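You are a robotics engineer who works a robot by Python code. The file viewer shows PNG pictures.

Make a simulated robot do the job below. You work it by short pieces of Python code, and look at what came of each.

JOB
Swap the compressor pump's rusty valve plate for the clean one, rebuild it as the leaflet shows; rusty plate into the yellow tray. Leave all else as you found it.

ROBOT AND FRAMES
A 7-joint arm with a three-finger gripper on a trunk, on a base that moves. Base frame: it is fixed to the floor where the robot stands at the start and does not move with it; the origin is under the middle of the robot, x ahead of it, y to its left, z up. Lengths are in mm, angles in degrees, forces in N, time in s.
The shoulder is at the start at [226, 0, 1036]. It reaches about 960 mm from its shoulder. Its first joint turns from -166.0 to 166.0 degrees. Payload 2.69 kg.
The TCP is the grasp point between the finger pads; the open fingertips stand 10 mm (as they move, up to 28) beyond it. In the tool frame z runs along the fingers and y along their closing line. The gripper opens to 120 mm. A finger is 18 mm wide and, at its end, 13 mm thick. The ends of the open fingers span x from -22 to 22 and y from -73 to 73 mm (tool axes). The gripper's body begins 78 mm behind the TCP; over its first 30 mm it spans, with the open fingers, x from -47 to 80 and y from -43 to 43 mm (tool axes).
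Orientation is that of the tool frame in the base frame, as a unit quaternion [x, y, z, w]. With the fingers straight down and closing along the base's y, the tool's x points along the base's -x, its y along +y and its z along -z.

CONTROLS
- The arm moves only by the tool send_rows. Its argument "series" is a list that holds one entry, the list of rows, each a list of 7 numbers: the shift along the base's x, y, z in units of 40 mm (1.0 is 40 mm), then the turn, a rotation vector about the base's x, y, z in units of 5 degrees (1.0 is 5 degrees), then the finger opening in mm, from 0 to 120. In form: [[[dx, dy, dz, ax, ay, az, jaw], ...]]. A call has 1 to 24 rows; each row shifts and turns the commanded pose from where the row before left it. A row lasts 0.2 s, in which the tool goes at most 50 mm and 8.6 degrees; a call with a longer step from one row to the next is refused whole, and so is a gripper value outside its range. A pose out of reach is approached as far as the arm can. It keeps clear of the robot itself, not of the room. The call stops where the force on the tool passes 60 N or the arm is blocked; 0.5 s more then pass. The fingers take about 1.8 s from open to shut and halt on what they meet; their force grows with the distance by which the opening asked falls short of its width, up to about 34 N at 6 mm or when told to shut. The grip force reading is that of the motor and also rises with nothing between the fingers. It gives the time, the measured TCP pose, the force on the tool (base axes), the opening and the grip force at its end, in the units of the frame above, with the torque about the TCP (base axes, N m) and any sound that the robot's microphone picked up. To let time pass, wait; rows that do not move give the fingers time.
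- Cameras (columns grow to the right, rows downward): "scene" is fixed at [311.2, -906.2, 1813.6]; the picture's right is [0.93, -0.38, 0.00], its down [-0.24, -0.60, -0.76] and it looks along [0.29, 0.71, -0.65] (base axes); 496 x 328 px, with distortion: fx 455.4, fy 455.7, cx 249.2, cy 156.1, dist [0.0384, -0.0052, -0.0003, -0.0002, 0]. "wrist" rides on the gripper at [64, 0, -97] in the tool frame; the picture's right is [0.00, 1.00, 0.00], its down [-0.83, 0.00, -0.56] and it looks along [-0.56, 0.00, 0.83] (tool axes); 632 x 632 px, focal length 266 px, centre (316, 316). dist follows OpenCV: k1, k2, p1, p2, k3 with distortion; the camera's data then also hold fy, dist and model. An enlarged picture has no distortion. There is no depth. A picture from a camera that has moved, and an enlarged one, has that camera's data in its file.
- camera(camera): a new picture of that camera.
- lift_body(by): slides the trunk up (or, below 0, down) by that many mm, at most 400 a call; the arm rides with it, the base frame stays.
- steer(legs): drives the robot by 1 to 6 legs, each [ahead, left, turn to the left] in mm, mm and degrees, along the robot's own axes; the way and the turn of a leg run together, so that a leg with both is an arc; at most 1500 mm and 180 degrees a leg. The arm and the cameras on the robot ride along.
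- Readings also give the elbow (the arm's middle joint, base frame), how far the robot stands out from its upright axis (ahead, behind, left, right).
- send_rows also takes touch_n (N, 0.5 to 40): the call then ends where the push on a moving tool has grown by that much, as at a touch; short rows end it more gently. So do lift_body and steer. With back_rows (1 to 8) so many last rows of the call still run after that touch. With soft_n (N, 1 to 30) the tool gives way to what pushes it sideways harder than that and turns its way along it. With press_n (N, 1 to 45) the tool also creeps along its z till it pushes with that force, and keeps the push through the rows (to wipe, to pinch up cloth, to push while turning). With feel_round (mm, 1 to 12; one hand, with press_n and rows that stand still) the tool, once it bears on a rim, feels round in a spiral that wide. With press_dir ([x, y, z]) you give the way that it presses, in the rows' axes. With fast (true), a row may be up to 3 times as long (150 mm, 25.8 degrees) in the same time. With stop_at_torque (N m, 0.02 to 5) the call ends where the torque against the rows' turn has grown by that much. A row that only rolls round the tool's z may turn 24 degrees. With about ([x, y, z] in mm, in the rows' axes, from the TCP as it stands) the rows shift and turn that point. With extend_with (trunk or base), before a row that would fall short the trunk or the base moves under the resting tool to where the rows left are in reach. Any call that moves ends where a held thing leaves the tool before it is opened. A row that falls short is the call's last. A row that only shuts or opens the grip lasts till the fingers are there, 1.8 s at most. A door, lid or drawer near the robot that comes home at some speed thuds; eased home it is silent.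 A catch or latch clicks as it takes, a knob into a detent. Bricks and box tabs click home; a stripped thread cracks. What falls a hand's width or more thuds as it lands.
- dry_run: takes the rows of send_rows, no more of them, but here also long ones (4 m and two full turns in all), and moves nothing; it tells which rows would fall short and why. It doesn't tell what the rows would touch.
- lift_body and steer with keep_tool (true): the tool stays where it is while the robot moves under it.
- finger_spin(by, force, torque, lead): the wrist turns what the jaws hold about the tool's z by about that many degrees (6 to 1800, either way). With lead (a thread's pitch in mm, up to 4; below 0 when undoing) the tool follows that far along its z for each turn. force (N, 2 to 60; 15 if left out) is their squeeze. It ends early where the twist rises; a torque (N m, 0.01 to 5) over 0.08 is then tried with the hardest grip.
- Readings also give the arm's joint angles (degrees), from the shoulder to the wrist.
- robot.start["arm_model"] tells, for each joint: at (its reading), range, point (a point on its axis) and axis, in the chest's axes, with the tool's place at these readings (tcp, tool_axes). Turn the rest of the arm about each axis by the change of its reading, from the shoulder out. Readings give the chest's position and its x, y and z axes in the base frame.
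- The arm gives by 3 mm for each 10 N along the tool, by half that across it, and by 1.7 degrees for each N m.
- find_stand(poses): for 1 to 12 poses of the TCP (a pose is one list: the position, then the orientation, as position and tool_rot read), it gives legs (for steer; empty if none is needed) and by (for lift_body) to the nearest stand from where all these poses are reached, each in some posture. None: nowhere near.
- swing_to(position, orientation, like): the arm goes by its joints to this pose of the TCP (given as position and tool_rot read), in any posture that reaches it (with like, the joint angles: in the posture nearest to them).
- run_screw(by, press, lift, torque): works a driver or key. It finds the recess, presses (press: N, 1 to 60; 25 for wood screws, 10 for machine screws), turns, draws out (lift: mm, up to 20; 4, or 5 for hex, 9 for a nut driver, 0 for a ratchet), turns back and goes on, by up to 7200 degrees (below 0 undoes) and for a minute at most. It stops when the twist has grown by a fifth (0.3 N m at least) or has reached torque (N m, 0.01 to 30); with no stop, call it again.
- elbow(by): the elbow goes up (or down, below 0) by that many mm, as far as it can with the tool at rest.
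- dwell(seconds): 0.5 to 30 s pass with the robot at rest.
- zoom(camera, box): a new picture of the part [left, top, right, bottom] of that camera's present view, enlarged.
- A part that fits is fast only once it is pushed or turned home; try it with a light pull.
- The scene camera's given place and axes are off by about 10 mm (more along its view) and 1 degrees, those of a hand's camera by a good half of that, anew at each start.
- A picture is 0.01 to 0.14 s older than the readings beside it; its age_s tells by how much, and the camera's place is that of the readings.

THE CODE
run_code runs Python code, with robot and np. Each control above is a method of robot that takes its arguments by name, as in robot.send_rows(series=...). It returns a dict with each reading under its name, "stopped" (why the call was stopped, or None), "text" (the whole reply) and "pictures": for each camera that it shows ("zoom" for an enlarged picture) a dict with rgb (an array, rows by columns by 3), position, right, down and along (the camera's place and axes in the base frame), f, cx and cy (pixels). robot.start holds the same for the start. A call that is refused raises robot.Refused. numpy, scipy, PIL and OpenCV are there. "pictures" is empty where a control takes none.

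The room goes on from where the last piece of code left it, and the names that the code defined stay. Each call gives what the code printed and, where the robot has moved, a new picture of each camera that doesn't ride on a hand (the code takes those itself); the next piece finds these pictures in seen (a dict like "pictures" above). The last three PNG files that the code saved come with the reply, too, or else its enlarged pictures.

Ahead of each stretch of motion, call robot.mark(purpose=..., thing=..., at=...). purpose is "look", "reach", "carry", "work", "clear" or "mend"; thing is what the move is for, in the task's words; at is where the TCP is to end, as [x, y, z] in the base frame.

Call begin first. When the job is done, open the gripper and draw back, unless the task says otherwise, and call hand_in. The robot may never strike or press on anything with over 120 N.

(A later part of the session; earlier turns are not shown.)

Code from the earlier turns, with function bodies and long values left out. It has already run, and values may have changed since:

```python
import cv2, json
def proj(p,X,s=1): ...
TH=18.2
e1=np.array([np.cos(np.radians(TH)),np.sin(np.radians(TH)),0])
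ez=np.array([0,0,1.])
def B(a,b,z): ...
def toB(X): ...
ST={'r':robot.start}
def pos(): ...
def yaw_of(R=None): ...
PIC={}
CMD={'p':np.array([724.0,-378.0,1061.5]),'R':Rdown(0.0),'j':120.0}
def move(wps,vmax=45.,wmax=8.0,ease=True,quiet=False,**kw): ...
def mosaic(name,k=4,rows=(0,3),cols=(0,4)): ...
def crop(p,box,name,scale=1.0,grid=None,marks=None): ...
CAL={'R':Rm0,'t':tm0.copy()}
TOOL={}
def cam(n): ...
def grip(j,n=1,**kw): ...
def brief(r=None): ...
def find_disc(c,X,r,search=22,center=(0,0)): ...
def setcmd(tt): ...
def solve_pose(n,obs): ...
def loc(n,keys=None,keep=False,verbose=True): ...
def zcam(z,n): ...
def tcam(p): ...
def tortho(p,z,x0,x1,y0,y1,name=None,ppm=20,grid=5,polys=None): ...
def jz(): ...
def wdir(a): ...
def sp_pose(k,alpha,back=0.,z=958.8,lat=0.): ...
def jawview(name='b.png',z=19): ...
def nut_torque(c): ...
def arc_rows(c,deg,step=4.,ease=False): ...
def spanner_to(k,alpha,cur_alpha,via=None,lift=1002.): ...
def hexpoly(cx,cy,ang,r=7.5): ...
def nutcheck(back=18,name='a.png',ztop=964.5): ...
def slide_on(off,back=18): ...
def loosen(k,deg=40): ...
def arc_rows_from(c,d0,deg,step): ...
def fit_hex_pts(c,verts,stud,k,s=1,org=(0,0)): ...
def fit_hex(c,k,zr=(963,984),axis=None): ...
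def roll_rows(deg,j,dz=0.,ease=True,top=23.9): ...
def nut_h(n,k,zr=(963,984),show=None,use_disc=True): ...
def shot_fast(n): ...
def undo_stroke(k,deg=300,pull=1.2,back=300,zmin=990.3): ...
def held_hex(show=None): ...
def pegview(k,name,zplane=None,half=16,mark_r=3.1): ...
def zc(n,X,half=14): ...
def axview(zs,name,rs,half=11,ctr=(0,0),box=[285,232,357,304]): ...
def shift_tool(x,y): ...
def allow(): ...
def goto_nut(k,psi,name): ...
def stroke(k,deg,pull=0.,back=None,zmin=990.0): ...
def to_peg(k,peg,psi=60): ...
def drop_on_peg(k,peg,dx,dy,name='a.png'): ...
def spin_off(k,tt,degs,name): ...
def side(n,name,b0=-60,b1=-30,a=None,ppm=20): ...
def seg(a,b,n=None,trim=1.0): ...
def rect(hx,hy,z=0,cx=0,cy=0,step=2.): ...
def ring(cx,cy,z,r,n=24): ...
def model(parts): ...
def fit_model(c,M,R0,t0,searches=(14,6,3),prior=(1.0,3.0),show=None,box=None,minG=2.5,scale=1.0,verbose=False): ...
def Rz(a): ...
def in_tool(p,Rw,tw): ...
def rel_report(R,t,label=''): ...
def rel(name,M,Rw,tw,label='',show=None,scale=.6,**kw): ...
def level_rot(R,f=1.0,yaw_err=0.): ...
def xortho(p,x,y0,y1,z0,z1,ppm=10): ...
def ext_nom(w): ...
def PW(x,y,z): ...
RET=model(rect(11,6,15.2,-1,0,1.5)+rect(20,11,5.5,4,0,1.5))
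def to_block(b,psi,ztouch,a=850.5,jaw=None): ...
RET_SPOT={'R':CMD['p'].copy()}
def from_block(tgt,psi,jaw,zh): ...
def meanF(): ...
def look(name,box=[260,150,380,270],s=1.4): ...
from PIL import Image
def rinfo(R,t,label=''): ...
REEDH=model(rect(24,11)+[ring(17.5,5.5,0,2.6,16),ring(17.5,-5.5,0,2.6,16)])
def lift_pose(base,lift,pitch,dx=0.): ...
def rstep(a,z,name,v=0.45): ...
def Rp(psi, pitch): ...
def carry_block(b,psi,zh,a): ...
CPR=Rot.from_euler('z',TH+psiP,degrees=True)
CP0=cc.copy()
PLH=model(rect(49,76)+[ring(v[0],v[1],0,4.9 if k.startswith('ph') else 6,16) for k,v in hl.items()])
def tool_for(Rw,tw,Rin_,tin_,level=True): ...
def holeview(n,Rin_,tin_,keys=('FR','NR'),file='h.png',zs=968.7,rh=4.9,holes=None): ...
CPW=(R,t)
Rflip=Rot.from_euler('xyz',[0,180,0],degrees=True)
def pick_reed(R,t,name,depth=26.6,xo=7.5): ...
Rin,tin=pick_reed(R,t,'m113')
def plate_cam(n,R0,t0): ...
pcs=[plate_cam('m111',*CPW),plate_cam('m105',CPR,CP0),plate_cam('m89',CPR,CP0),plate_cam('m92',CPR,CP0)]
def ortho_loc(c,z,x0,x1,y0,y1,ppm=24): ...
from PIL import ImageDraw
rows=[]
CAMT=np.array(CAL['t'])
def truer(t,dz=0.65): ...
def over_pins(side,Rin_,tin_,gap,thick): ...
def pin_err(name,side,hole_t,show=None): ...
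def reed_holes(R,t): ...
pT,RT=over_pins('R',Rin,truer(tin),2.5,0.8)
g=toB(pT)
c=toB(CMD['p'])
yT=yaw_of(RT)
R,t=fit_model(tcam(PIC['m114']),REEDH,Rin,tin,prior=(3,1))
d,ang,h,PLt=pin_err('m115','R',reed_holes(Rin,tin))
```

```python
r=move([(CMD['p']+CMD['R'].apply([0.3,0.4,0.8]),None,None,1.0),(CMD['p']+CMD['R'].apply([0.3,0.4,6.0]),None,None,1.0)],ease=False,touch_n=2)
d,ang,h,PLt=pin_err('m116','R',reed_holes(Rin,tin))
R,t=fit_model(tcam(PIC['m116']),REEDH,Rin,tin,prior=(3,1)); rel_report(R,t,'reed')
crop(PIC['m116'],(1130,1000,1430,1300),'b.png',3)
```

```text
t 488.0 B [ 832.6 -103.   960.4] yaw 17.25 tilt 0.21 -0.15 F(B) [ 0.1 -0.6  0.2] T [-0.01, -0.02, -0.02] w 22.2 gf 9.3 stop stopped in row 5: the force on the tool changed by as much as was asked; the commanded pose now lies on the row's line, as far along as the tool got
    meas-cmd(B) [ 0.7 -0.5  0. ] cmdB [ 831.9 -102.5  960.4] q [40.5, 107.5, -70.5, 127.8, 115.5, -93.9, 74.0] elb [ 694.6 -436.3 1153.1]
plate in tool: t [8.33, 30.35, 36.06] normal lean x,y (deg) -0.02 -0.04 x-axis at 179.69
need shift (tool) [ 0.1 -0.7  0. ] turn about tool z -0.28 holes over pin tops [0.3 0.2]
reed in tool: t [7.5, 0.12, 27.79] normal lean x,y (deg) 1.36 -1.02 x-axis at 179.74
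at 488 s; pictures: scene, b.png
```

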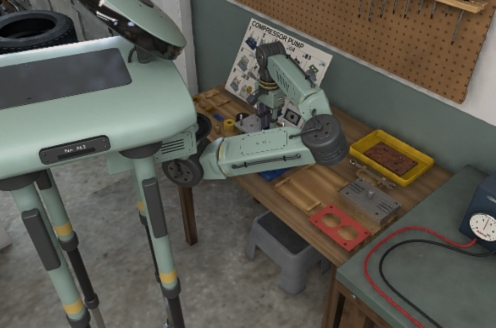

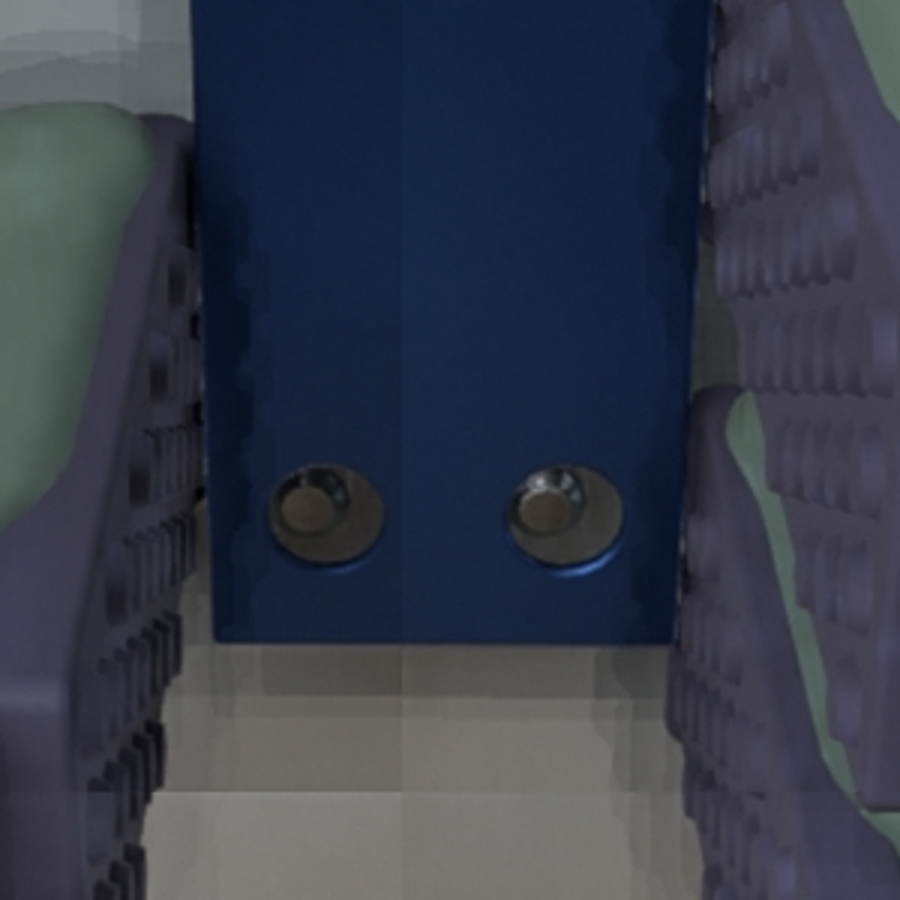

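```python
r=move([(CMD['p']+CMD['R'].apply([0.15,-0.75,0.3]),None,None,0.8),(CMD['p']+CMD['R'].apply([0.15,-0.75,5.2]),None,None,1.2)],ease=False,touch_n=5)
d,ang,h,PLt=pin_err('m117','R',reed_holes(Rin,tin))
R,t=fit_model(tcam(PIC['m117']),REEDH,Rin,tin,prior=(3,1)); rel_report(R,t,'reed')
crop(PIC['m117'],(1130,1000,1430,1300),'b.png',3)
```

```text
t 490.0 B [ 831.5 -103.4  957.2] yaw 17.25 tilt 0.21 -0.15 F(B) [-0.4  0.1 -0.7] T [-0.02, 0.0, 0.0] w 22.2 gf 10.0 stop None
    meas-cmd(B) [-0.3 -0.1  2. ] cmdB [ 831.8 -103.3  955.2] q [40.7, 107.1, -71.0, 128.2, 114.9, -93.7, 73.9] elb [ 695.8 -437.9 1154.6]
plate in tool: t [8.73, 31.75, 31.49] normal lean x,y (deg) 0.01 -0.06 x-axis at 179.68
need shift (tool) [ 0.5  0.7 -0. ] turn about tool z -0.29 holes over pin tops [-4.3 -4.3]
reed in tool: t [6.97, 0.12, 28.04] normal lean x,y (deg) 0.24 -0.68 x-axis at 179.76
at 490 s; pictures: scene, b.png
```

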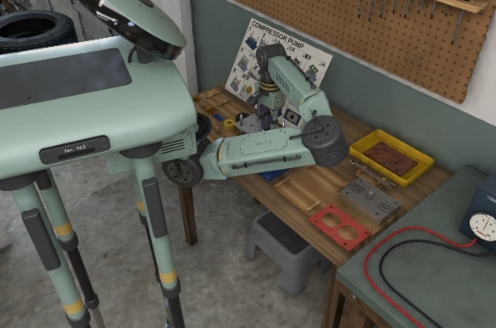

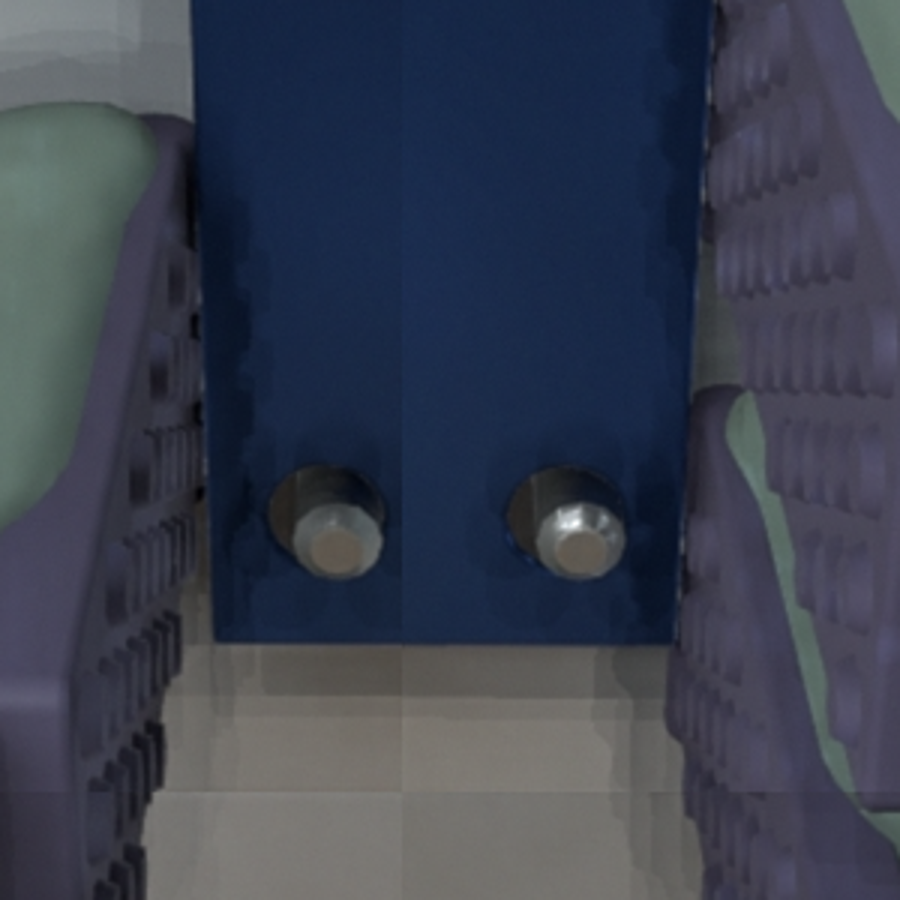

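```python
move([(CMD['p']+CMD['R'].apply([0.2,0.3,1.0]),None,None)],ease=False,quiet=True)
robot.mark(purpose='clear',thing='right reed',at=(CMD['p']+50*ez).tolist())
grip(32)
m=mosaic('m118'); Rp_,tp_=fit_model(tcam(m),PLH,*PLt,prior=(2,1)); rel_report(Rp_,tp_,'plate')
R,t=fit_model(tcam(m),REEDH,Rp_,tp_+Rp_.apply([0,-31,0.2]),prior=(3,1)); print('reed on plate',Rp_.inv().apply(t-tp_).round(2),np.degrees((Rp_.inv()*R).as_rotvec()).round(2))
crop(m,(900,600,1700,1400),'b.png',1)
ok=abs(Rp_.inv().apply(t-tp_)[2])<1.5
if ok:
    robot.mark(purpose='reach',thing='left reed',at=B(851.3,206.5,837.6).tolist())
    c=toB(CMD['p'])
    move([(B(c[0],c[1],1012),TH+4,34,22),(B(830,40,1016),TH+33),(B(850,178,940),TH+78),(B(850.5,207,872),TH+90,None,35),(B(850.5,207,846),None,None,14)])
    m=mosaic('m119')
    R,t=fit_model(tcam(m),REEDH,Rflip,[8,0,pos()[2]-811.3+1.0],searches=(24,10,4,3),prior=(3,1),show='a.png'); rel_report(R,t,'reed')
```

```text
t 491.1 B [ 831.5 -103.3  957.3] yaw 17.72 tilt 0.08 -0.24 F(B) [0.1 0.5 1.3] T [-0.01, 0.04, -0.03] w 31.6 gf 0.0 stop None
    ['mean force: [0.05, 0.01, 0.03]']
    meas-cmd(B) [-0.  -0.3  3.1] cmdB [ 831.6 -103.   954.2] q [40.7, 107.0, -70.9, 128.2, 114.8, -93.8, 73.4] elb [ 695.8 -437.9 1154.6]
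plate in tool: t [8.48, 31.83, 31.55] normal lean x,y (deg) -0.02 -0.02 x-axis at -179.81
reed on plate [  0.9 -31.6   0.1] [ 0.4 -0.3  0.1]
t 494.9 B [851.7 206.4 846.3] yaw 107.82 tilt 0.19 0.13 F(B) [ 0.  -0.3 -0.4] T [0.0, -0.01, 0.02] w 34.1 gf 0.0 stop None
    meas-cmd(B) [ 1.2 -0.6  0.3] cmdB [850.5 207.  846. ] q [-13.6, 96.2, -88.5, 100.0, 96.1, -90.4, 6.0] elb [ 853.  -153.2 1076.4]
reed in tool: t [8.39, 1.19, 34.43] normal lean x,y (deg) -0.76 -1.80 x-axis at 179.66
at 495 s; pictures: scene, b.png, a.png
```

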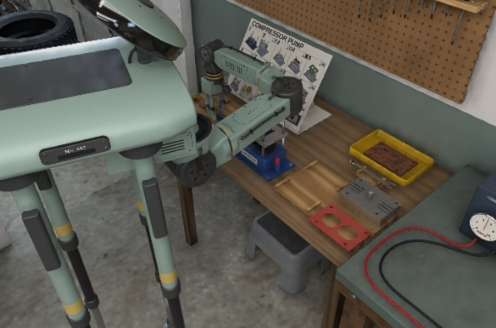

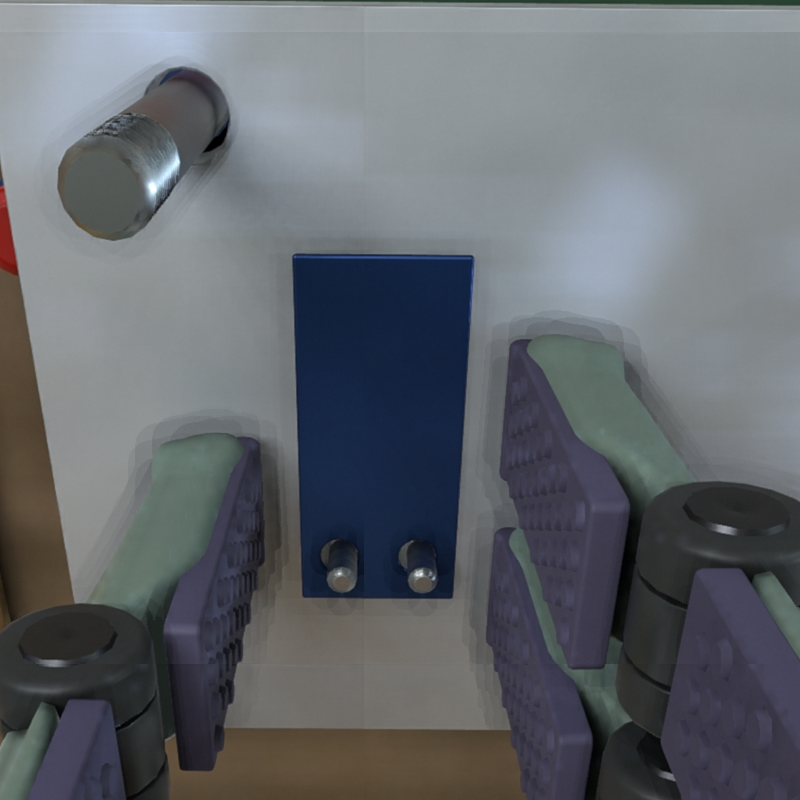

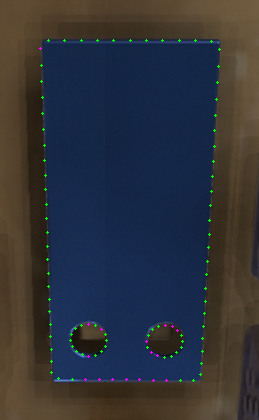

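```python
Rin,tin=pick_reed(R,t,'m120',xo=7.0)
if ST['r']['grip_force']>4:
    pT,RT=over_pins('L',Rin,truer(tin),2.0,0.8); g=toB(pT); print(g,yaw_of(RT))
    robot.mark(purpose='carry',thing='left reed (onto its pins)',at=B(g[0],g[1],955.5).tolist())
    c=toB(CMD['p']); yT=yaw_of(RT)+0.2
    move([(B(c[0]-5,170,945),TH+74),(B(830,50,1014),TH+31),(B(g[0],g[1]+8,1012),yT+2),(B(g[0]-0.6,g[1],985),yT,None,22),(B(g[0]-0.7,g[1],g[2]),None,None,10)])
    d,ang,h,PLt=pin_err('m121','L',reed_holes(Rin,tin),show='a.png')
    crop(PIC['m121'],(1130,1000,1430,1300),'b.png',3)
```

```text
t 496.3 B [850.2 204.7 840.3] yaw 108.14 tilt 0.35 0.11 F(B) [0.9 0.  0.1] T [0.01, 0.02, 0.0] w 26.6 gf 0.0 stop None
    meas-cmd(B) [ 0.7 -0.9  2.1] cmdB [849.5 205.6 838.2] q [-13.4, 95.9, -89.5, 100.7, 95.6, -89.3, 5.9] elb [ 848.4 -157.8 1075.9]
before pinch in tool: t [7.35, -0.48, 26.66] normal lean x,y (deg) -1.51 -1.44 x-axis at -179.98
t 497.2 B [850.2 204.8 840.3] yaw 108.14 tilt 0.35 0.11 F(B) [-0.4 -0.2 -0.4] T [0.02, -0.01, -0.04] w 22.1 gf 9.8 stop None
    ['mean force: [-0.01, -0.11, -0.01]']
    meas-cmd(B) [ 0.7 -0.8  2.1] cmdB [849.5 205.6 838.2] q [-13.4, 95.9, -89.5, 100.7, 95.6, -89.3, 5.9] elb [ 848.4 -157.8 1075.9]
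held in tool: t [7.37, 0.15, 27.76] normal lean x,y (deg) 0.08 -0.00 x-axis at 179.93
t 498.4 B [849.2 205.5 860. ] yaw 108.14 tilt 0.35 0.11 F(B) [ 0.5  0.6 -0.1] T [0.02, 0.04, -0.05] w 22.1 gf 9.6 stop None
[832.9 -41.5 963.9] 17.439573471149327
t 502.0 B [834.  -41.8 965.4] yaw 17.49 tilt 0.13 0.09 F(B) [-0.3  0.7  0.1] T [0.0, 0.01, 0.0] w 22.1 gf 10.5 stop None
    meas-cmd(B) [ 1.8 -0.3  1.5] cmdB [832.2 -41.5 963.9] q [29.3, 107.0, -71.2, 124.7, 114.5, -94.8, 81.8] elb [ 747.7 -389.  1154.7]
plate in tool: t [8.95, -30.01, 39.53] normal lean x,y (deg) 0.11 0.04 x-axis at 179.98
need shift (tool) [1.4 0.8 0. ] turn about tool z 0.04 holes over pin tops [3. 3.]
at 502 s; pictures: scene, a.png, b.png
```

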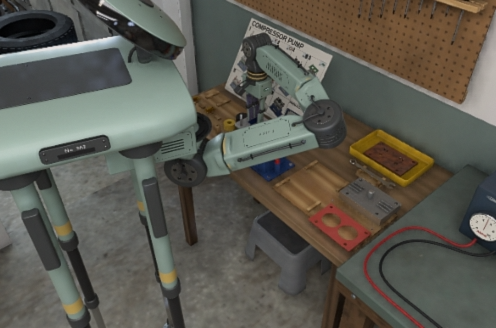

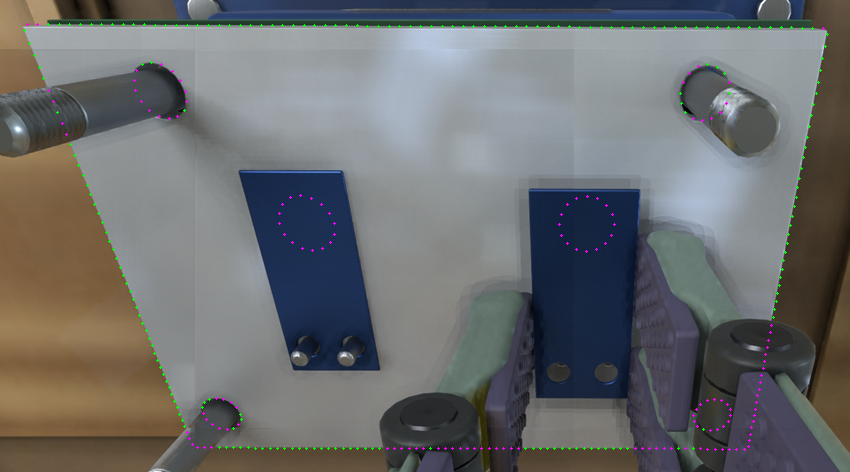

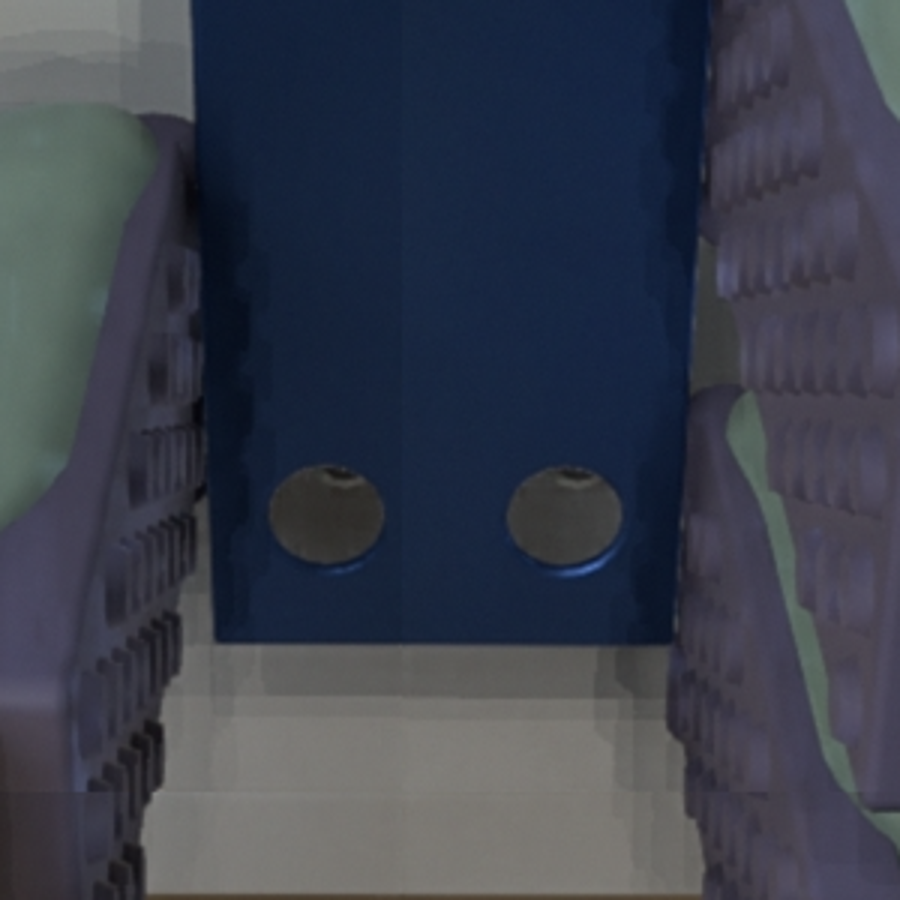

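```python
r=move([(CMD['p']+CMD['R'].apply([1.2,0.5,0.9]),None,None,1.6),(CMD['p']+CMD['R'].apply([1.2,0.5,2.9]),None,None,1.0)],ease=False)
d,ang,h,PLt=pin_err('m122','L',reed_holes(Rin,tin))
crop(PIC['m122'],(1130,1000,1430,1300),'b.png',3)
```

```text
t 502.7 B [831.3 -41.7 962.5] yaw 17.61 tilt 0.23 -0.04 F(B) [ 0.2  0.5 -0.3] T [0.0, -0.02, -0.04] w 22.1 gf 10.2 stop None
    meas-cmd(B) [ 0.3 -0.8  1.5] cmdB [831.  -40.9 961. ] q [29.3, 107.0, -71.2, 125.2, 114.5, -94.7, 82.2] elb [ 747.7 -389.  1154.7]
plate in tool: t [7.14, -30.88, 38.16] normal lean x,y (deg) 0.19 0.00 x-axis at -179.99
need shift (tool) [-0.5 -0.  -0. ] turn about tool z 0.08 holes over pin tops [1.6 1.6]
at 503 s; pictures: scene, b.png
```

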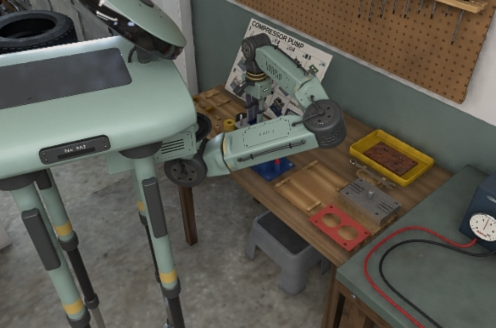

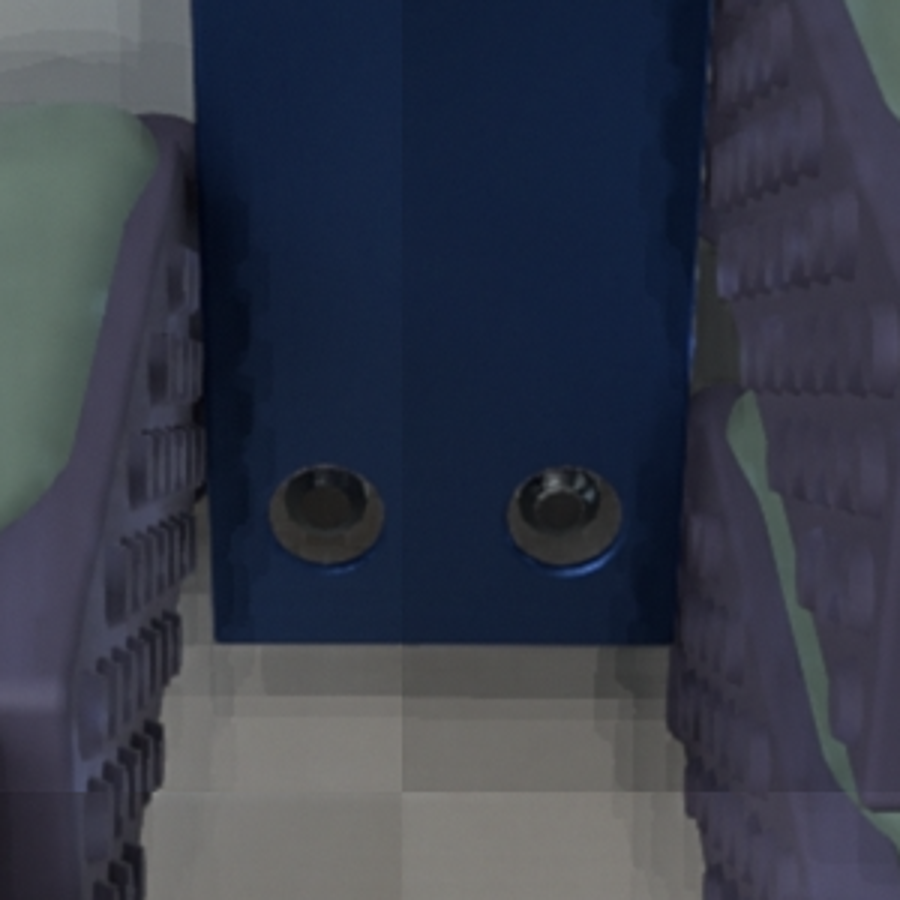

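```python
r=move([(CMD['p']+CMD['R'].apply([-0.3,-0.1,1.0]),None,None,1.2),(CMD['p']+CMD['R'].apply([-0.3,-0.1,7.4]),None,None,1.3)],ease=False,touch_n=5)
d,ang,h,PLt=pin_err('m123','L',reed_holes(Rin,tin))
R,t=fit_model(tcam(PIC['m123']),REEDH,Rin,tin,prior=(3,1)); rel_report(R,t,'reed')
crop(PIC['m123'],(1130,1000,1430,1300),'b.png',3)
print(RET_SPOT, np.round(RET[0].min(0),1),np.round(RET[0].max(0),1), RET[0].shape)
```

```text
t 504.3 B [833.5 -40.4 954.9] yaw 17.49 tilt 0.23 -0.04 F(B) [ 0.5  0.2 -0.5] T [0.0, 0.03, -0.01] w 22.1 gf 10.1 stop None
    meas-cmd(B) [2.2 0.6 1.3] cmdB [831.3 -41.  953.6] q [29.1, 106.5, -72.1, 125.6, 113.5, -94.2, 82.4] elb [ 751.2 -393.5 1151.4]
plate in tool: t [7.78, -31.41, 30.91] normal lean x,y (deg) 0.12 -0.08 x-axis at 179.98
need shift (tool) [ 0.2 -0.6  0. ] turn about tool z 0.05 holes over pin tops [-5.7 -5.7]
reed in tool: t [7.15, 0.1, 28.23] normal lean x,y (deg) 1.30 -0.25 x-axis at 179.79
{'R': array([728.8, 506.3, 851.4]), 'L': array([697.9, 602.1, 849.4])} [-16.  -11.    5.5] [24.  11.  15.2] (124, 3)
at 504 s; pictures: scene, b.png
```

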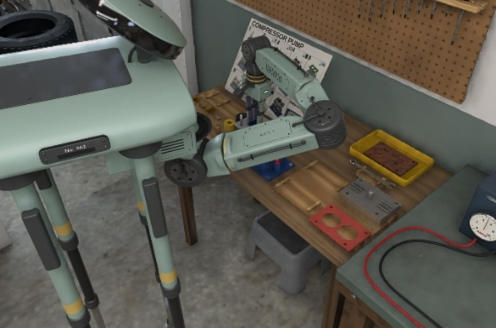

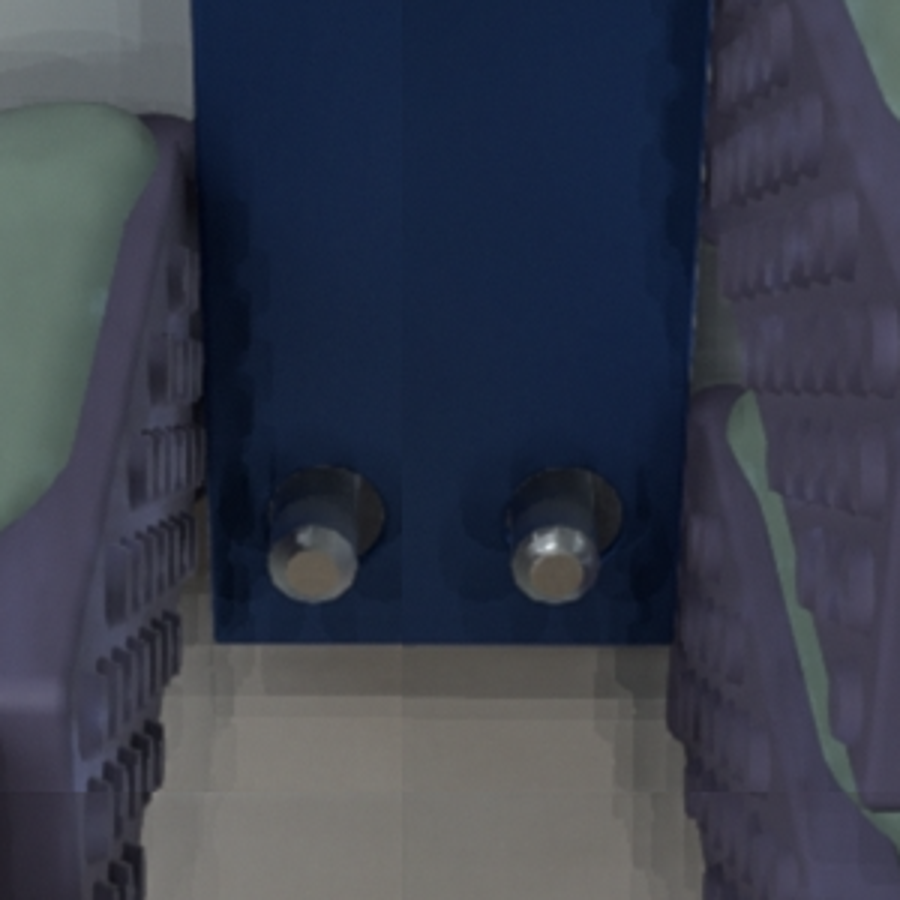

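```python
robot.mark(purpose='clear',thing='left reed',at=(CMD['p']+50*ez).tolist())
grip(29)
m=mosaic('m124'); Rp_,tp_=fit_model(tcam(m),PLH,*PLt,prior=(2,1)); rel_report(Rp_,tp_,'plate')
R,t=fit_model(tcam(m),REEDH,Rp_,tp_+Rp_.apply([0,31,0.2]),prior=(3,1)); print('reed on plate',Rp_.inv().apply(t-tp_).round(2),np.degrees((Rp_.inv()*R).as_rotvec()).round(2))
crop(m,(500,600,1700,1400),'b.png',1)
if abs(Rp_.inv().apply(t-tp_)[2])<1.5:
    robot.mark(purpose='reach',thing='right retainer',at=B(851,253.3,849).tolist())
    c=toB(CMD['p'])
    move([(B(c[0],c[1],1012),TH,29,22),(B(830,45,1016),TH,24),(B(849,225,940),TH),(B(850.5,253.3,882),TH,None,35),(B(850.5,253.3,858),None,None,14)])
    m=mosaic('m125')
    R,t=fit_model(tcam(m),RET,Rflip,[-1.5,0,pos()[2]-809.5],searches=(24,10,4,3),prior=(3,1),show='a.png',scale=1.5); rel_report(R,t,'retainer')
```

```text
t 504.8 B [833.5 -40.4 954.9] yaw 17.49 tilt 0.23 -0.04 F(B) [-0.1  0.  -0.3] T [-0.01, -0.01, -0.01] w 28.8 gf 0.1 stop None
    ['mean force: [0.08, -0.3, -0.02]']
    meas-cmd(B) [2.2 0.6 1.3] cmdB [831.3 -41.  953.6] q [29.1, 106.5, -72.2, 125.6, 113.5, -94.2, 82.4] elb [ 751.2 -393.5 1151.4]
plate in tool: t [7.86, -31.42, 30.62] normal lean x,y (deg) 0.11 -0.08 x-axis at 179.98
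reed on plate [ 0.4 31.6  0.2] [-0.2 -0.1 -1.1]
t 508.1 B [851.9 252.9 861.9] yaw 17.83 tilt 0.00 0.00 F(B) [ 0.2 -0.6 -0.7] T [0.0, 0.02, 0.0] w 24.5 gf 0.1 stop None
    meas-cmd(B) [ 1.4 -0.4  3.9] cmdB [850.5 253.3 858. ] q [-21.1, 102.2, -93.5, 91.9, 102.0, -86.1, 94.4] elb [ 842.9 -110.4 1110.9]
retainer in tool: t [-0.23, 1.64, 50.24] normal lean x,y (deg) -2.20 0.23 x-axis at -179.60
at 508 s; pictures: scene, b.png, a.png
```

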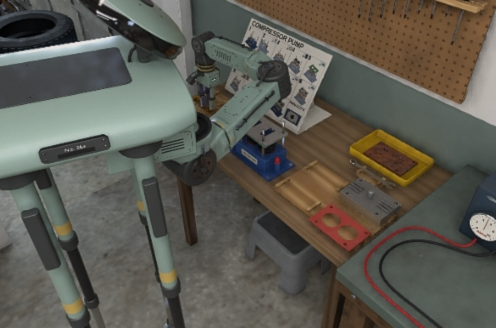

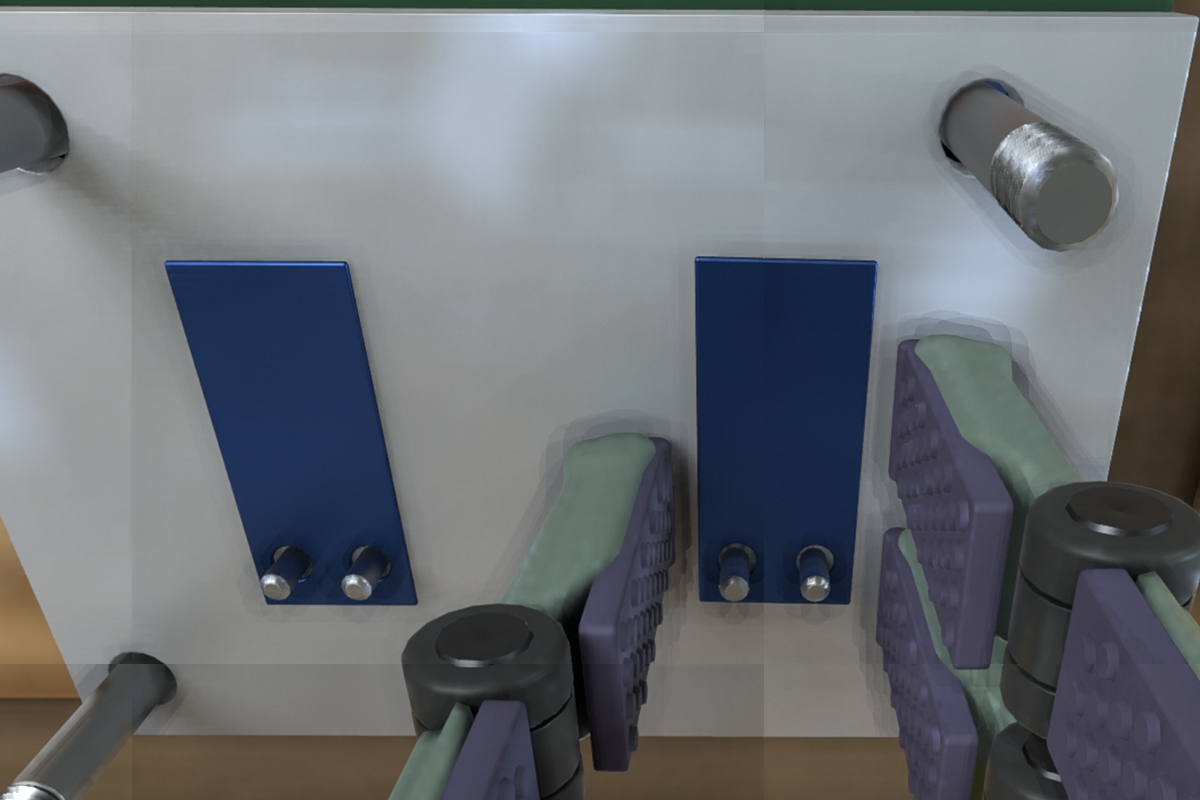

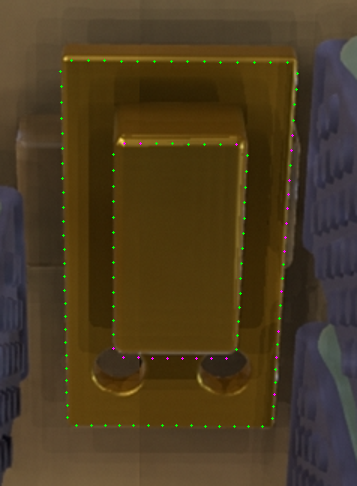

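```python
def pick_ret(R,t,name,depth=39.3,xo=-0.5):
    p=CMD['p']+CMD['R'].apply([t[0]-xo,t[1]-0.2,t[2]-depth]); x=R.apply([1,0,0]); dy=((np.degrees(np.arctan2(x[1],x[0]))-180+180)%360)-180
    move([(p,yaw_of(CMD['R'])-dy,18,4)],ease=False)
    R1,t1=fit_model(tcam(mosaic(name)),RET,Rflip,[xo,0.2,depth],searches=(14,6,3),prior=(3,1)); rel_report(R1,t1,'before pinch')
    if abs(t1[2]-depth)>0.9: move([(CMD['p']-ez*(t1[2]-depth),None,None)],ease=False,quiet=True); t1=t1*[1,1,0]+[0,0,depth]
    grip(8)
    move([(CMD['p']+ez*22,None,None,10)],quiet=True)
    R2,t2=fit_model(tcam(mosaic(name)),RET,R1,t1,searches=(14,6,3),prior=(3,1),show='a.png',scale=1.5); rel_report(R2,t2,'held'); brief()
    return R2,t2
robot.mark(purpose='reach',thing='right retainer',at=B(851,254.5,849).tolist())
Rin,tin=pick_ret(R,t,'m126')
```

```text
t 509.5 B [851.2 254.  849.2] yaw 17.25 tilt 0.09 -0.13 F(B) [ 0.4 -0.7  1.1] T [0.01, -0.03, -0.04] w 18.5 gf 0.1 stop None
    meas-cmd(B) [ 1.  -0.7  2.1] cmdB [850.2 254.7 847.1] q [-21.4, 101.2, -94.3, 92.0, 100.9, -85.5, 95.2] elb [ 843.7 -105.1 1108.2]
before pinch in tool: t [-0.79, 0.22, 40.43] normal lean x,y (deg) -0.71 0.07 x-axis at 179.71
t 510.9 B [853.  254.3 847.2] yaw 17.25 tilt 0.09 -0.13 F(B) [-0.7 -0.2  1.1] T [0.03, 0.01, -0.01] w 11.9 gf 19.9 stop None
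    ['mean force: [-0.18, -0.2, -0.05]']
    meas-cmd(B) [ 2.8 -0.4  1.3] cmdB [850.2 254.7 845.9] q [-21.4, 101.1, -94.3, 92.0, 100.8, -85.4, 95.2] elb [ 840.7 -104.5 1103.7]
held in tool: t [-0.95, 0.25, 39.39] normal lean x,y (deg) -0.21 -0.05 x-axis at 179.49
t 512.0 B [853.2 255.1 869.3] yaw 17.25 tilt 0.09 -0.13 F(B) [-0.   0.3 -1.9] T [0.01, 0.0, 0.0] w 11.9 gf 18.4 stop None
at 512 s; pictures: scene, a.png
```

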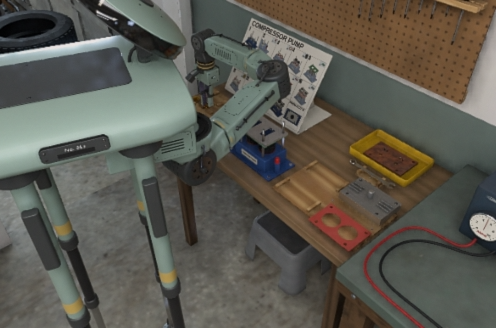

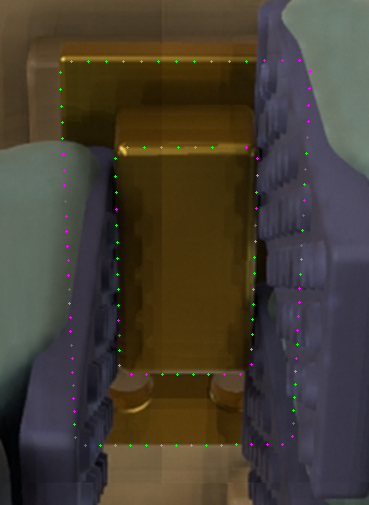

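```python
c=tcam(PIC['m125']); R5,t5=fit_model(c,RET,R,t,prior=(3,1))
for s in(5.5,-5.5):
    X=t5+R5.apply([17.5,s,5.5]); print(proj(c,X).round(1))
crop(PIC['m125'],(1130,1050,1430,1250),'c.png',3,marks=[proj(c,t5+R5.apply([17.5,s,5.5])) for s in(5.5,-5.5)])
def ret_holes(R,t): return np.array([t+R.apply([17.5,s,1.3]) for s in(5.5,-5.5)])
def ret_to_pins(side,name):
    pT,RT=over_pins(side,Rin,tin,2.0,-1.3); g=toB(pT); print(g,yaw_of(RT))
    robot.mark(purpose='carry',thing={'R':'right','L':'left'}[side]+' retainer (onto its pins)',at=B(g[0],g[1],964).tolist())
    c=toB(CMD['p']); yT=yaw_of(RT)
    move([(B(c[0]-5,max(c[1]-50,170),950),yT),(B(830,50,1024),yT),(B(g[0],g[1]+8,1022),yT),(B(g[0]-0.8,g[1],995),yT,None,22),(B(g[0]-1.0,g[1],g[2]-0.5),None,None,10)])
    return pin_err(name,side,ret_holes(Rin,tin),show='a.png')
d,ang,h,PLt=ret_to_pins('R','m127')
R,t=fit_model(tcam(PIC['m127']),RET,Rin,tin,prior=(3,1)); rel_report(R,t,'ret')
```

```text
[1320.7 1162.4]
[1250.7 1161.9]
[ 823.5 -103.4  974.1] 16.996011401660475
t 515.4 B [ 822.9 -103.5  975.7] yaw 16.80 tilt -0.04 -0.23 F(B) [-0.5 -0.6  0.8] T [-0.02, 0.02, 0.0] w 11.9 gf 19.1 stop None
    meas-cmd(B) [ 0.4 -0.1  2.1] cmdB [ 822.5 -103.4  973.6] q [39.4, 103.7, -66.2, 128.2, 115.7, -99.5, 77.0] elb [ 704.8 -437.6 1135.7]
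plate in tool: t [-0.18, 32.12, 49.82] normal lean x,y (deg) 0.73 -0.28 x-axis at 179.29
need shift (tool) [0.6 0.9 0. ] turn about tool z -0.21 holes over pin tops [2.2 2.2]
ret in tool: t [-0.86, 0.37, 39.22] normal lean x,y (deg) -0.33 -0.42 x-axis at 178.94
at 515 s; pictures: scene, c.png, a.png
```

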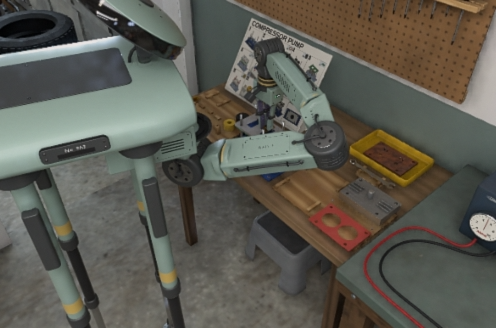

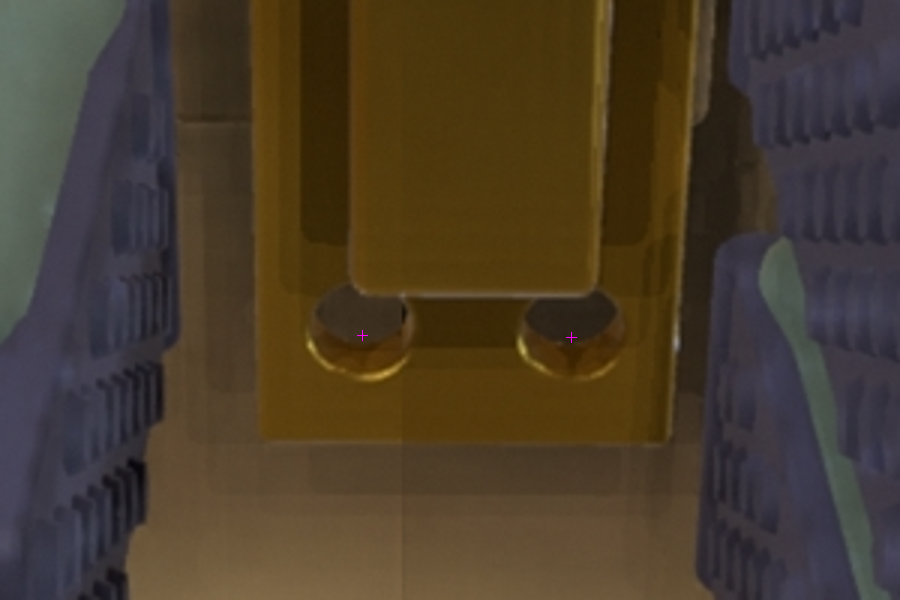

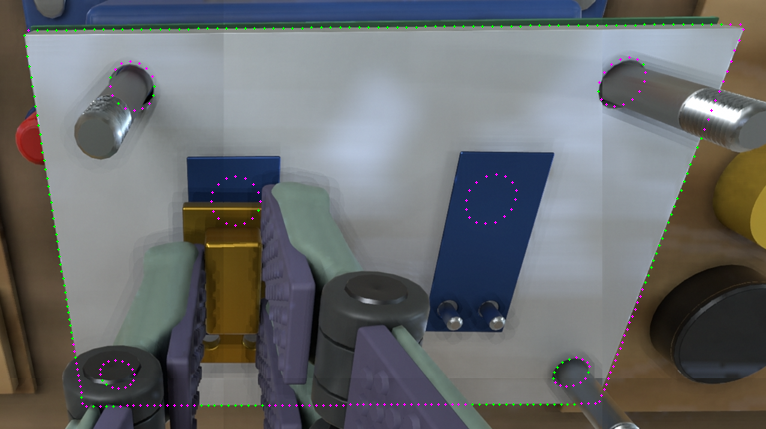

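```python
tt=loc('m127'); Rt_,_=TOOL['m127']
Pw=np.array([CPW[1]+CPW[0].apply([17.4,-31+s,9.4]) for s in(5.5,-5.5)]); d2=(Rt_.inv().apply(Pw-tt)-ret_holes(Rin,tin)).mean(0); print('by studs',d2.round(2))
dd=(d+d2)/2*0.8
def seat_ret(dd,down,name,side):
    r=move([(CMD['p']+CMD['R'].apply([dd[0],dd[1],1.2]),None,None,1.4),(CMD['p']+CMD['R'].apply([dd[0],dd[1],down]),None,None,1.5)],ease=False,touch_n=4)
    o=pin_err(name,side,ret_holes(Rin,tin))
    R,t=fit_model(tcam(PIC[name]),RET,Rin,tin,prior=(3,1)); Rp_,tp_=o[3]; print('retainer on plate',Rp_.inv().apply(t-tp_).round(2),np.degrees((Rp_.inv()*R).as_rotvec()).round(2))
    crop(PIC[name],(1050,750,1500,1300),'b.png',2); return o
d,ang,h,PLt=seat_ret(dd,12.5,'m128','R')
```

```text
m127 true [823.43, -104.32, 974.92] yaw 16.82 true-cmd [0.88, -0.89, 1.33] true-meas [ 0.5 -0.8 -0.8] {'sNL': [-0.3, 0.1], 'sNR': [-0.1, -0.2], 'sFL': [0.1, 0.3], 'post': [0.1, -0.2]}
by studs [-0.   1.1  2.9]
t 517.5 B [ 824.1 -102.4  961.7] yaw 16.79 tilt 0.19 -0.26 F(B) [ 2.1  0.3 -0.2] T [0.02, -0.11, -0.01] w 11.9 gf 18.8 stop None
    meas-cmd(B) [1.8 0.2 0.6] cmdB [ 822.3 -102.6  961.1] q [39.2, 103.0, -67.7, 129.2, 114.1, -98.6, 77.5] elb [ 706.5 -438.8 1135.1]
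plate in tool: t [0.69, 30.52, 38.01] normal lean x,y (deg) 0.02 -0.31 x-axis at 179.61
need shift (tool) [ 1.5 -0.8  0. ] turn about tool z 0.12 holes over pin tops [-9.4 -9.4]
retainer on plate [  0.5 -30.2   0.3] [0.2 0.5 0.3]
at 518 s; pictures: scene, b.png
```

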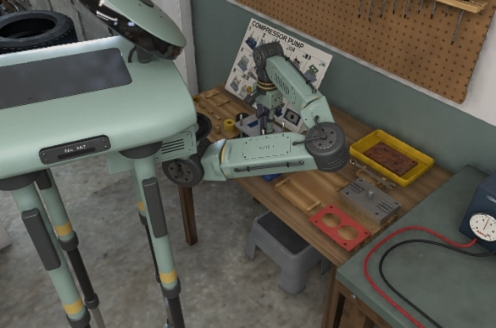

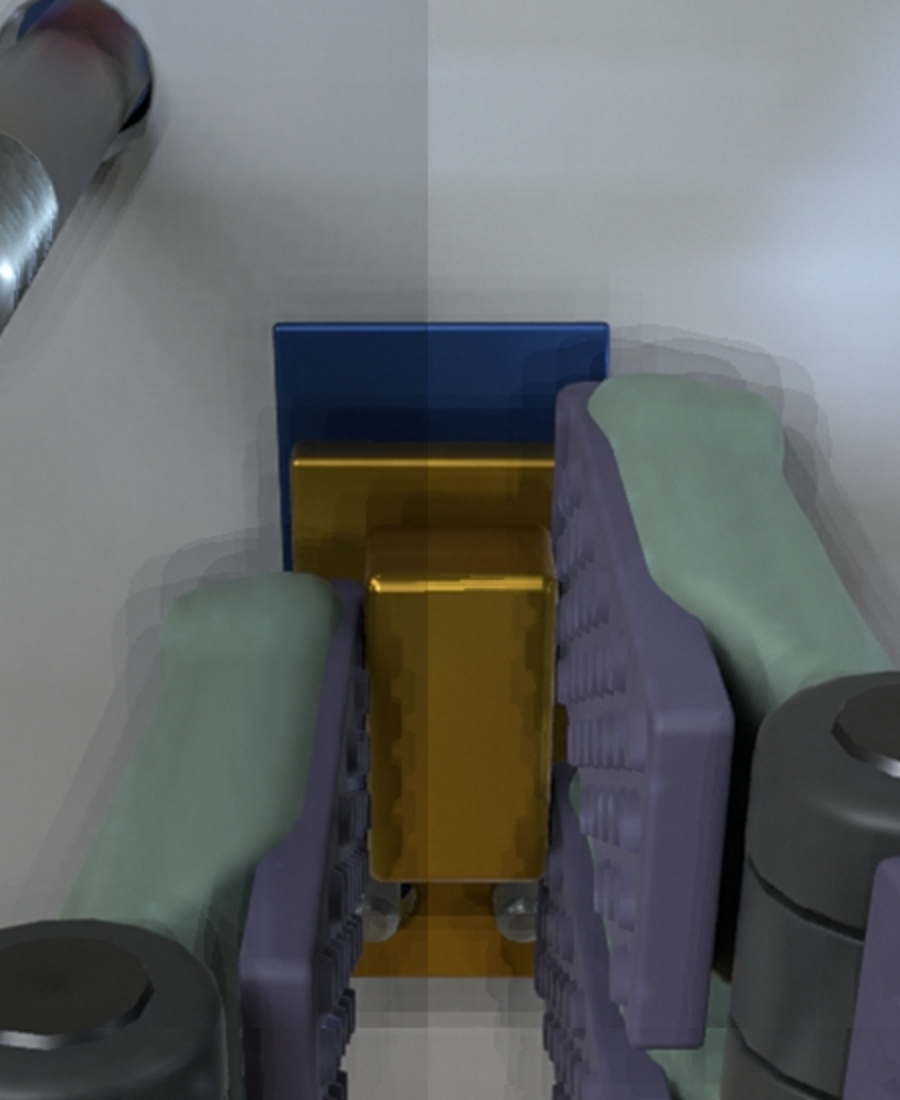

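```python
def ret_check(name,side):
    m=mosaic(name); Rp_,tp_=fit_model(tcam(m),PLH,*PLt,prior=(2,1)); rel_report(Rp_,tp_,'plate')
    R,t=fit_model(tcam(m),RET,Rp_,tp_+Rp_.apply([0,31 if side=='L' else -31,0.]),prior=(3,1)); o=Rp_.inv().apply(t-tp_); print('retainer on plate',o.round(2),np.degrees((Rp_.inv()*R).as_rotvec()).round(2))
    crop(m,(1050,750,1500,1300),'b.png',2); return o
robot.mark(purpose='clear',thing='right retainer',at=(CMD['p']+50*ez).tolist())
move([(CMD['p']+0.8*e1,None,24)],ease=False)
o=ret_check('m129','R')
if abs(o[2])<1.2:
    robot.mark(purpose='reach',thing='left retainer',at=B(851.5,354,848).tolist())
    c=toB(CMD['p'])
    move([(B(c[0],c[1],1012),TH,24,22),(B(830,45,1016),TH,24),(B(849,322,935),TH),(B(850.5,354.8,882),TH,None,35),(B(850.5,354.8,856),None,None,14)])
    m=mosaic('m130')
    R,t=fit_model(tcam(m),RET,Rflip,[-0.5,0,pos()[2]-810],searches=(24,10,4,3),prior=(3,1),show='a.png',scale=1.5); rel_report(R,t,'retainer')
```

```text
t 518.5 B [ 824.5 -103.   961.4] yaw 16.79 tilt 0.19 -0.26 F(B) [ 0.9  0.5 -0.2] T [0.0, 0.0, -0.01] w 23.8 gf 0.0 stop None
    meas-cmd(B) [ 1.4 -0.3  0.3] cmdB [ 823.1 -102.6  961.1] q [39.3, 102.9, -67.7, 129.2, 113.9, -98.6, 77.3] elb [ 705.7 -442.9 1128.7]
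plate in tool: t [0.7, 30.66, 37.17] normal lean x,y (deg) 0.47 -0.20 x-axis at 179.67
retainer on plate [  0.5 -30.6  -1.6] [-0.5  1.1 -0.5]
at 519 s; pictures: scene, b.png
```

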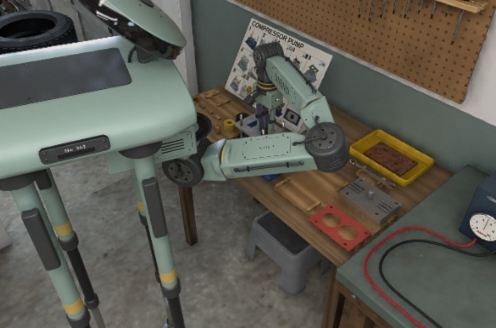

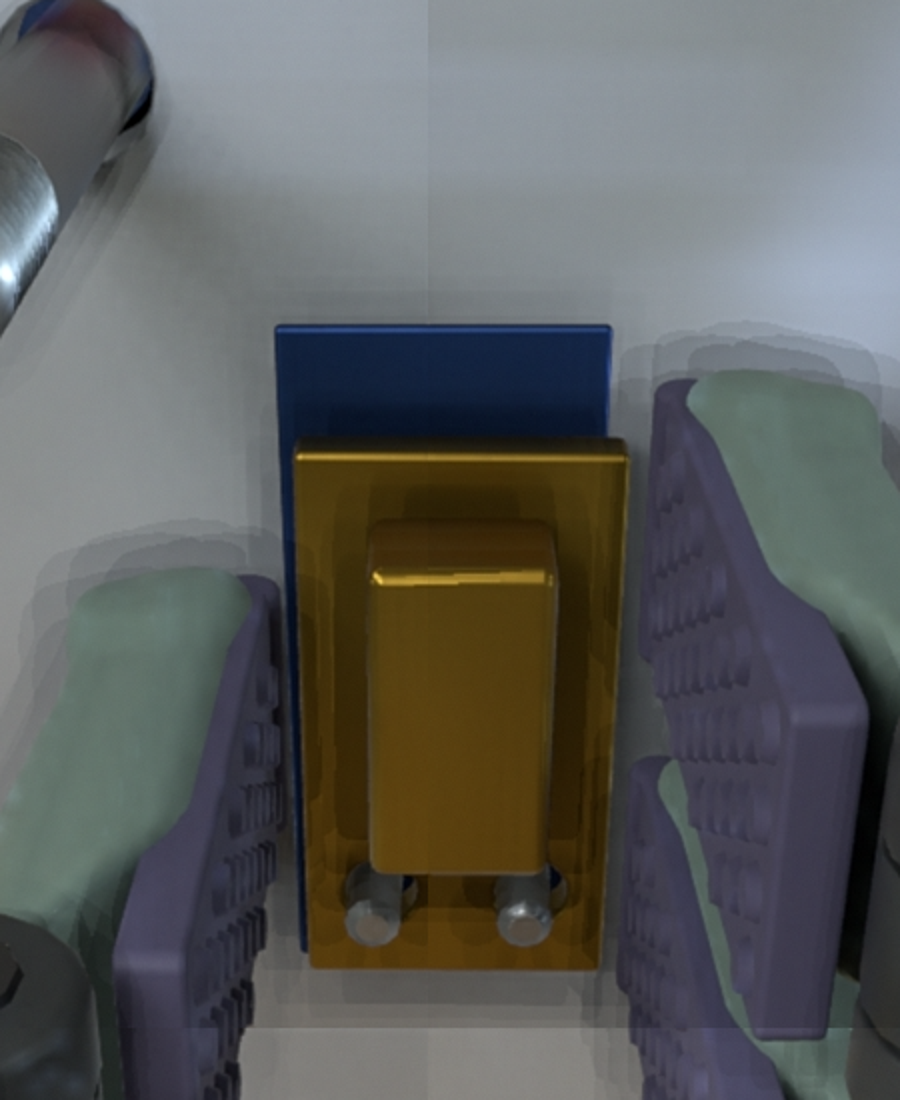

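```python
robot.mark(purpose='reach',thing='left retainer',at=B(851.5,354,848).tolist())
c=toB(CMD['p'])
move([(B(c[0],c[1],1012),TH,24,22),(B(830,45,1016),TH,24),(B(849,322,935),TH),(B(850.5,354.8,882),TH,None,35),(B(850.5,354.8,856),None,None,14)])
m=mosaic('m130')
R,t=fit_model(tcam(m),RET,Rflip,[-0.5,0,pos()[2]-810],searches=(24,10,4,3),prior=(3,1),show='a.png',scale=1.5); rel_report(R,t,'retainer')
```

```text
t 522.4 B [852.4 354.4 857.1] yaw 17.72 tilt 0.21 -0.15 F(B) [ 1.2  0.  -0.8] T [0.0, -0.02, 0.01] w 23.8 gf 0.0 stop None
    meas-cmd(B) [ 1.9 -0.4  1.1] cmdB [850.5 354.8 856. ] q [-38.8, 100.3, -96.2, 69.4, 101.6, -88.1, 89.8] elb [ 811.    -3.3 1098.6]
retainer in tool: t [0.37, -0.63, 47.45] normal lean x,y (deg) -2.40 -0.44 x-axis at 179.90
at 522 s; pictures: scene, a.png
```

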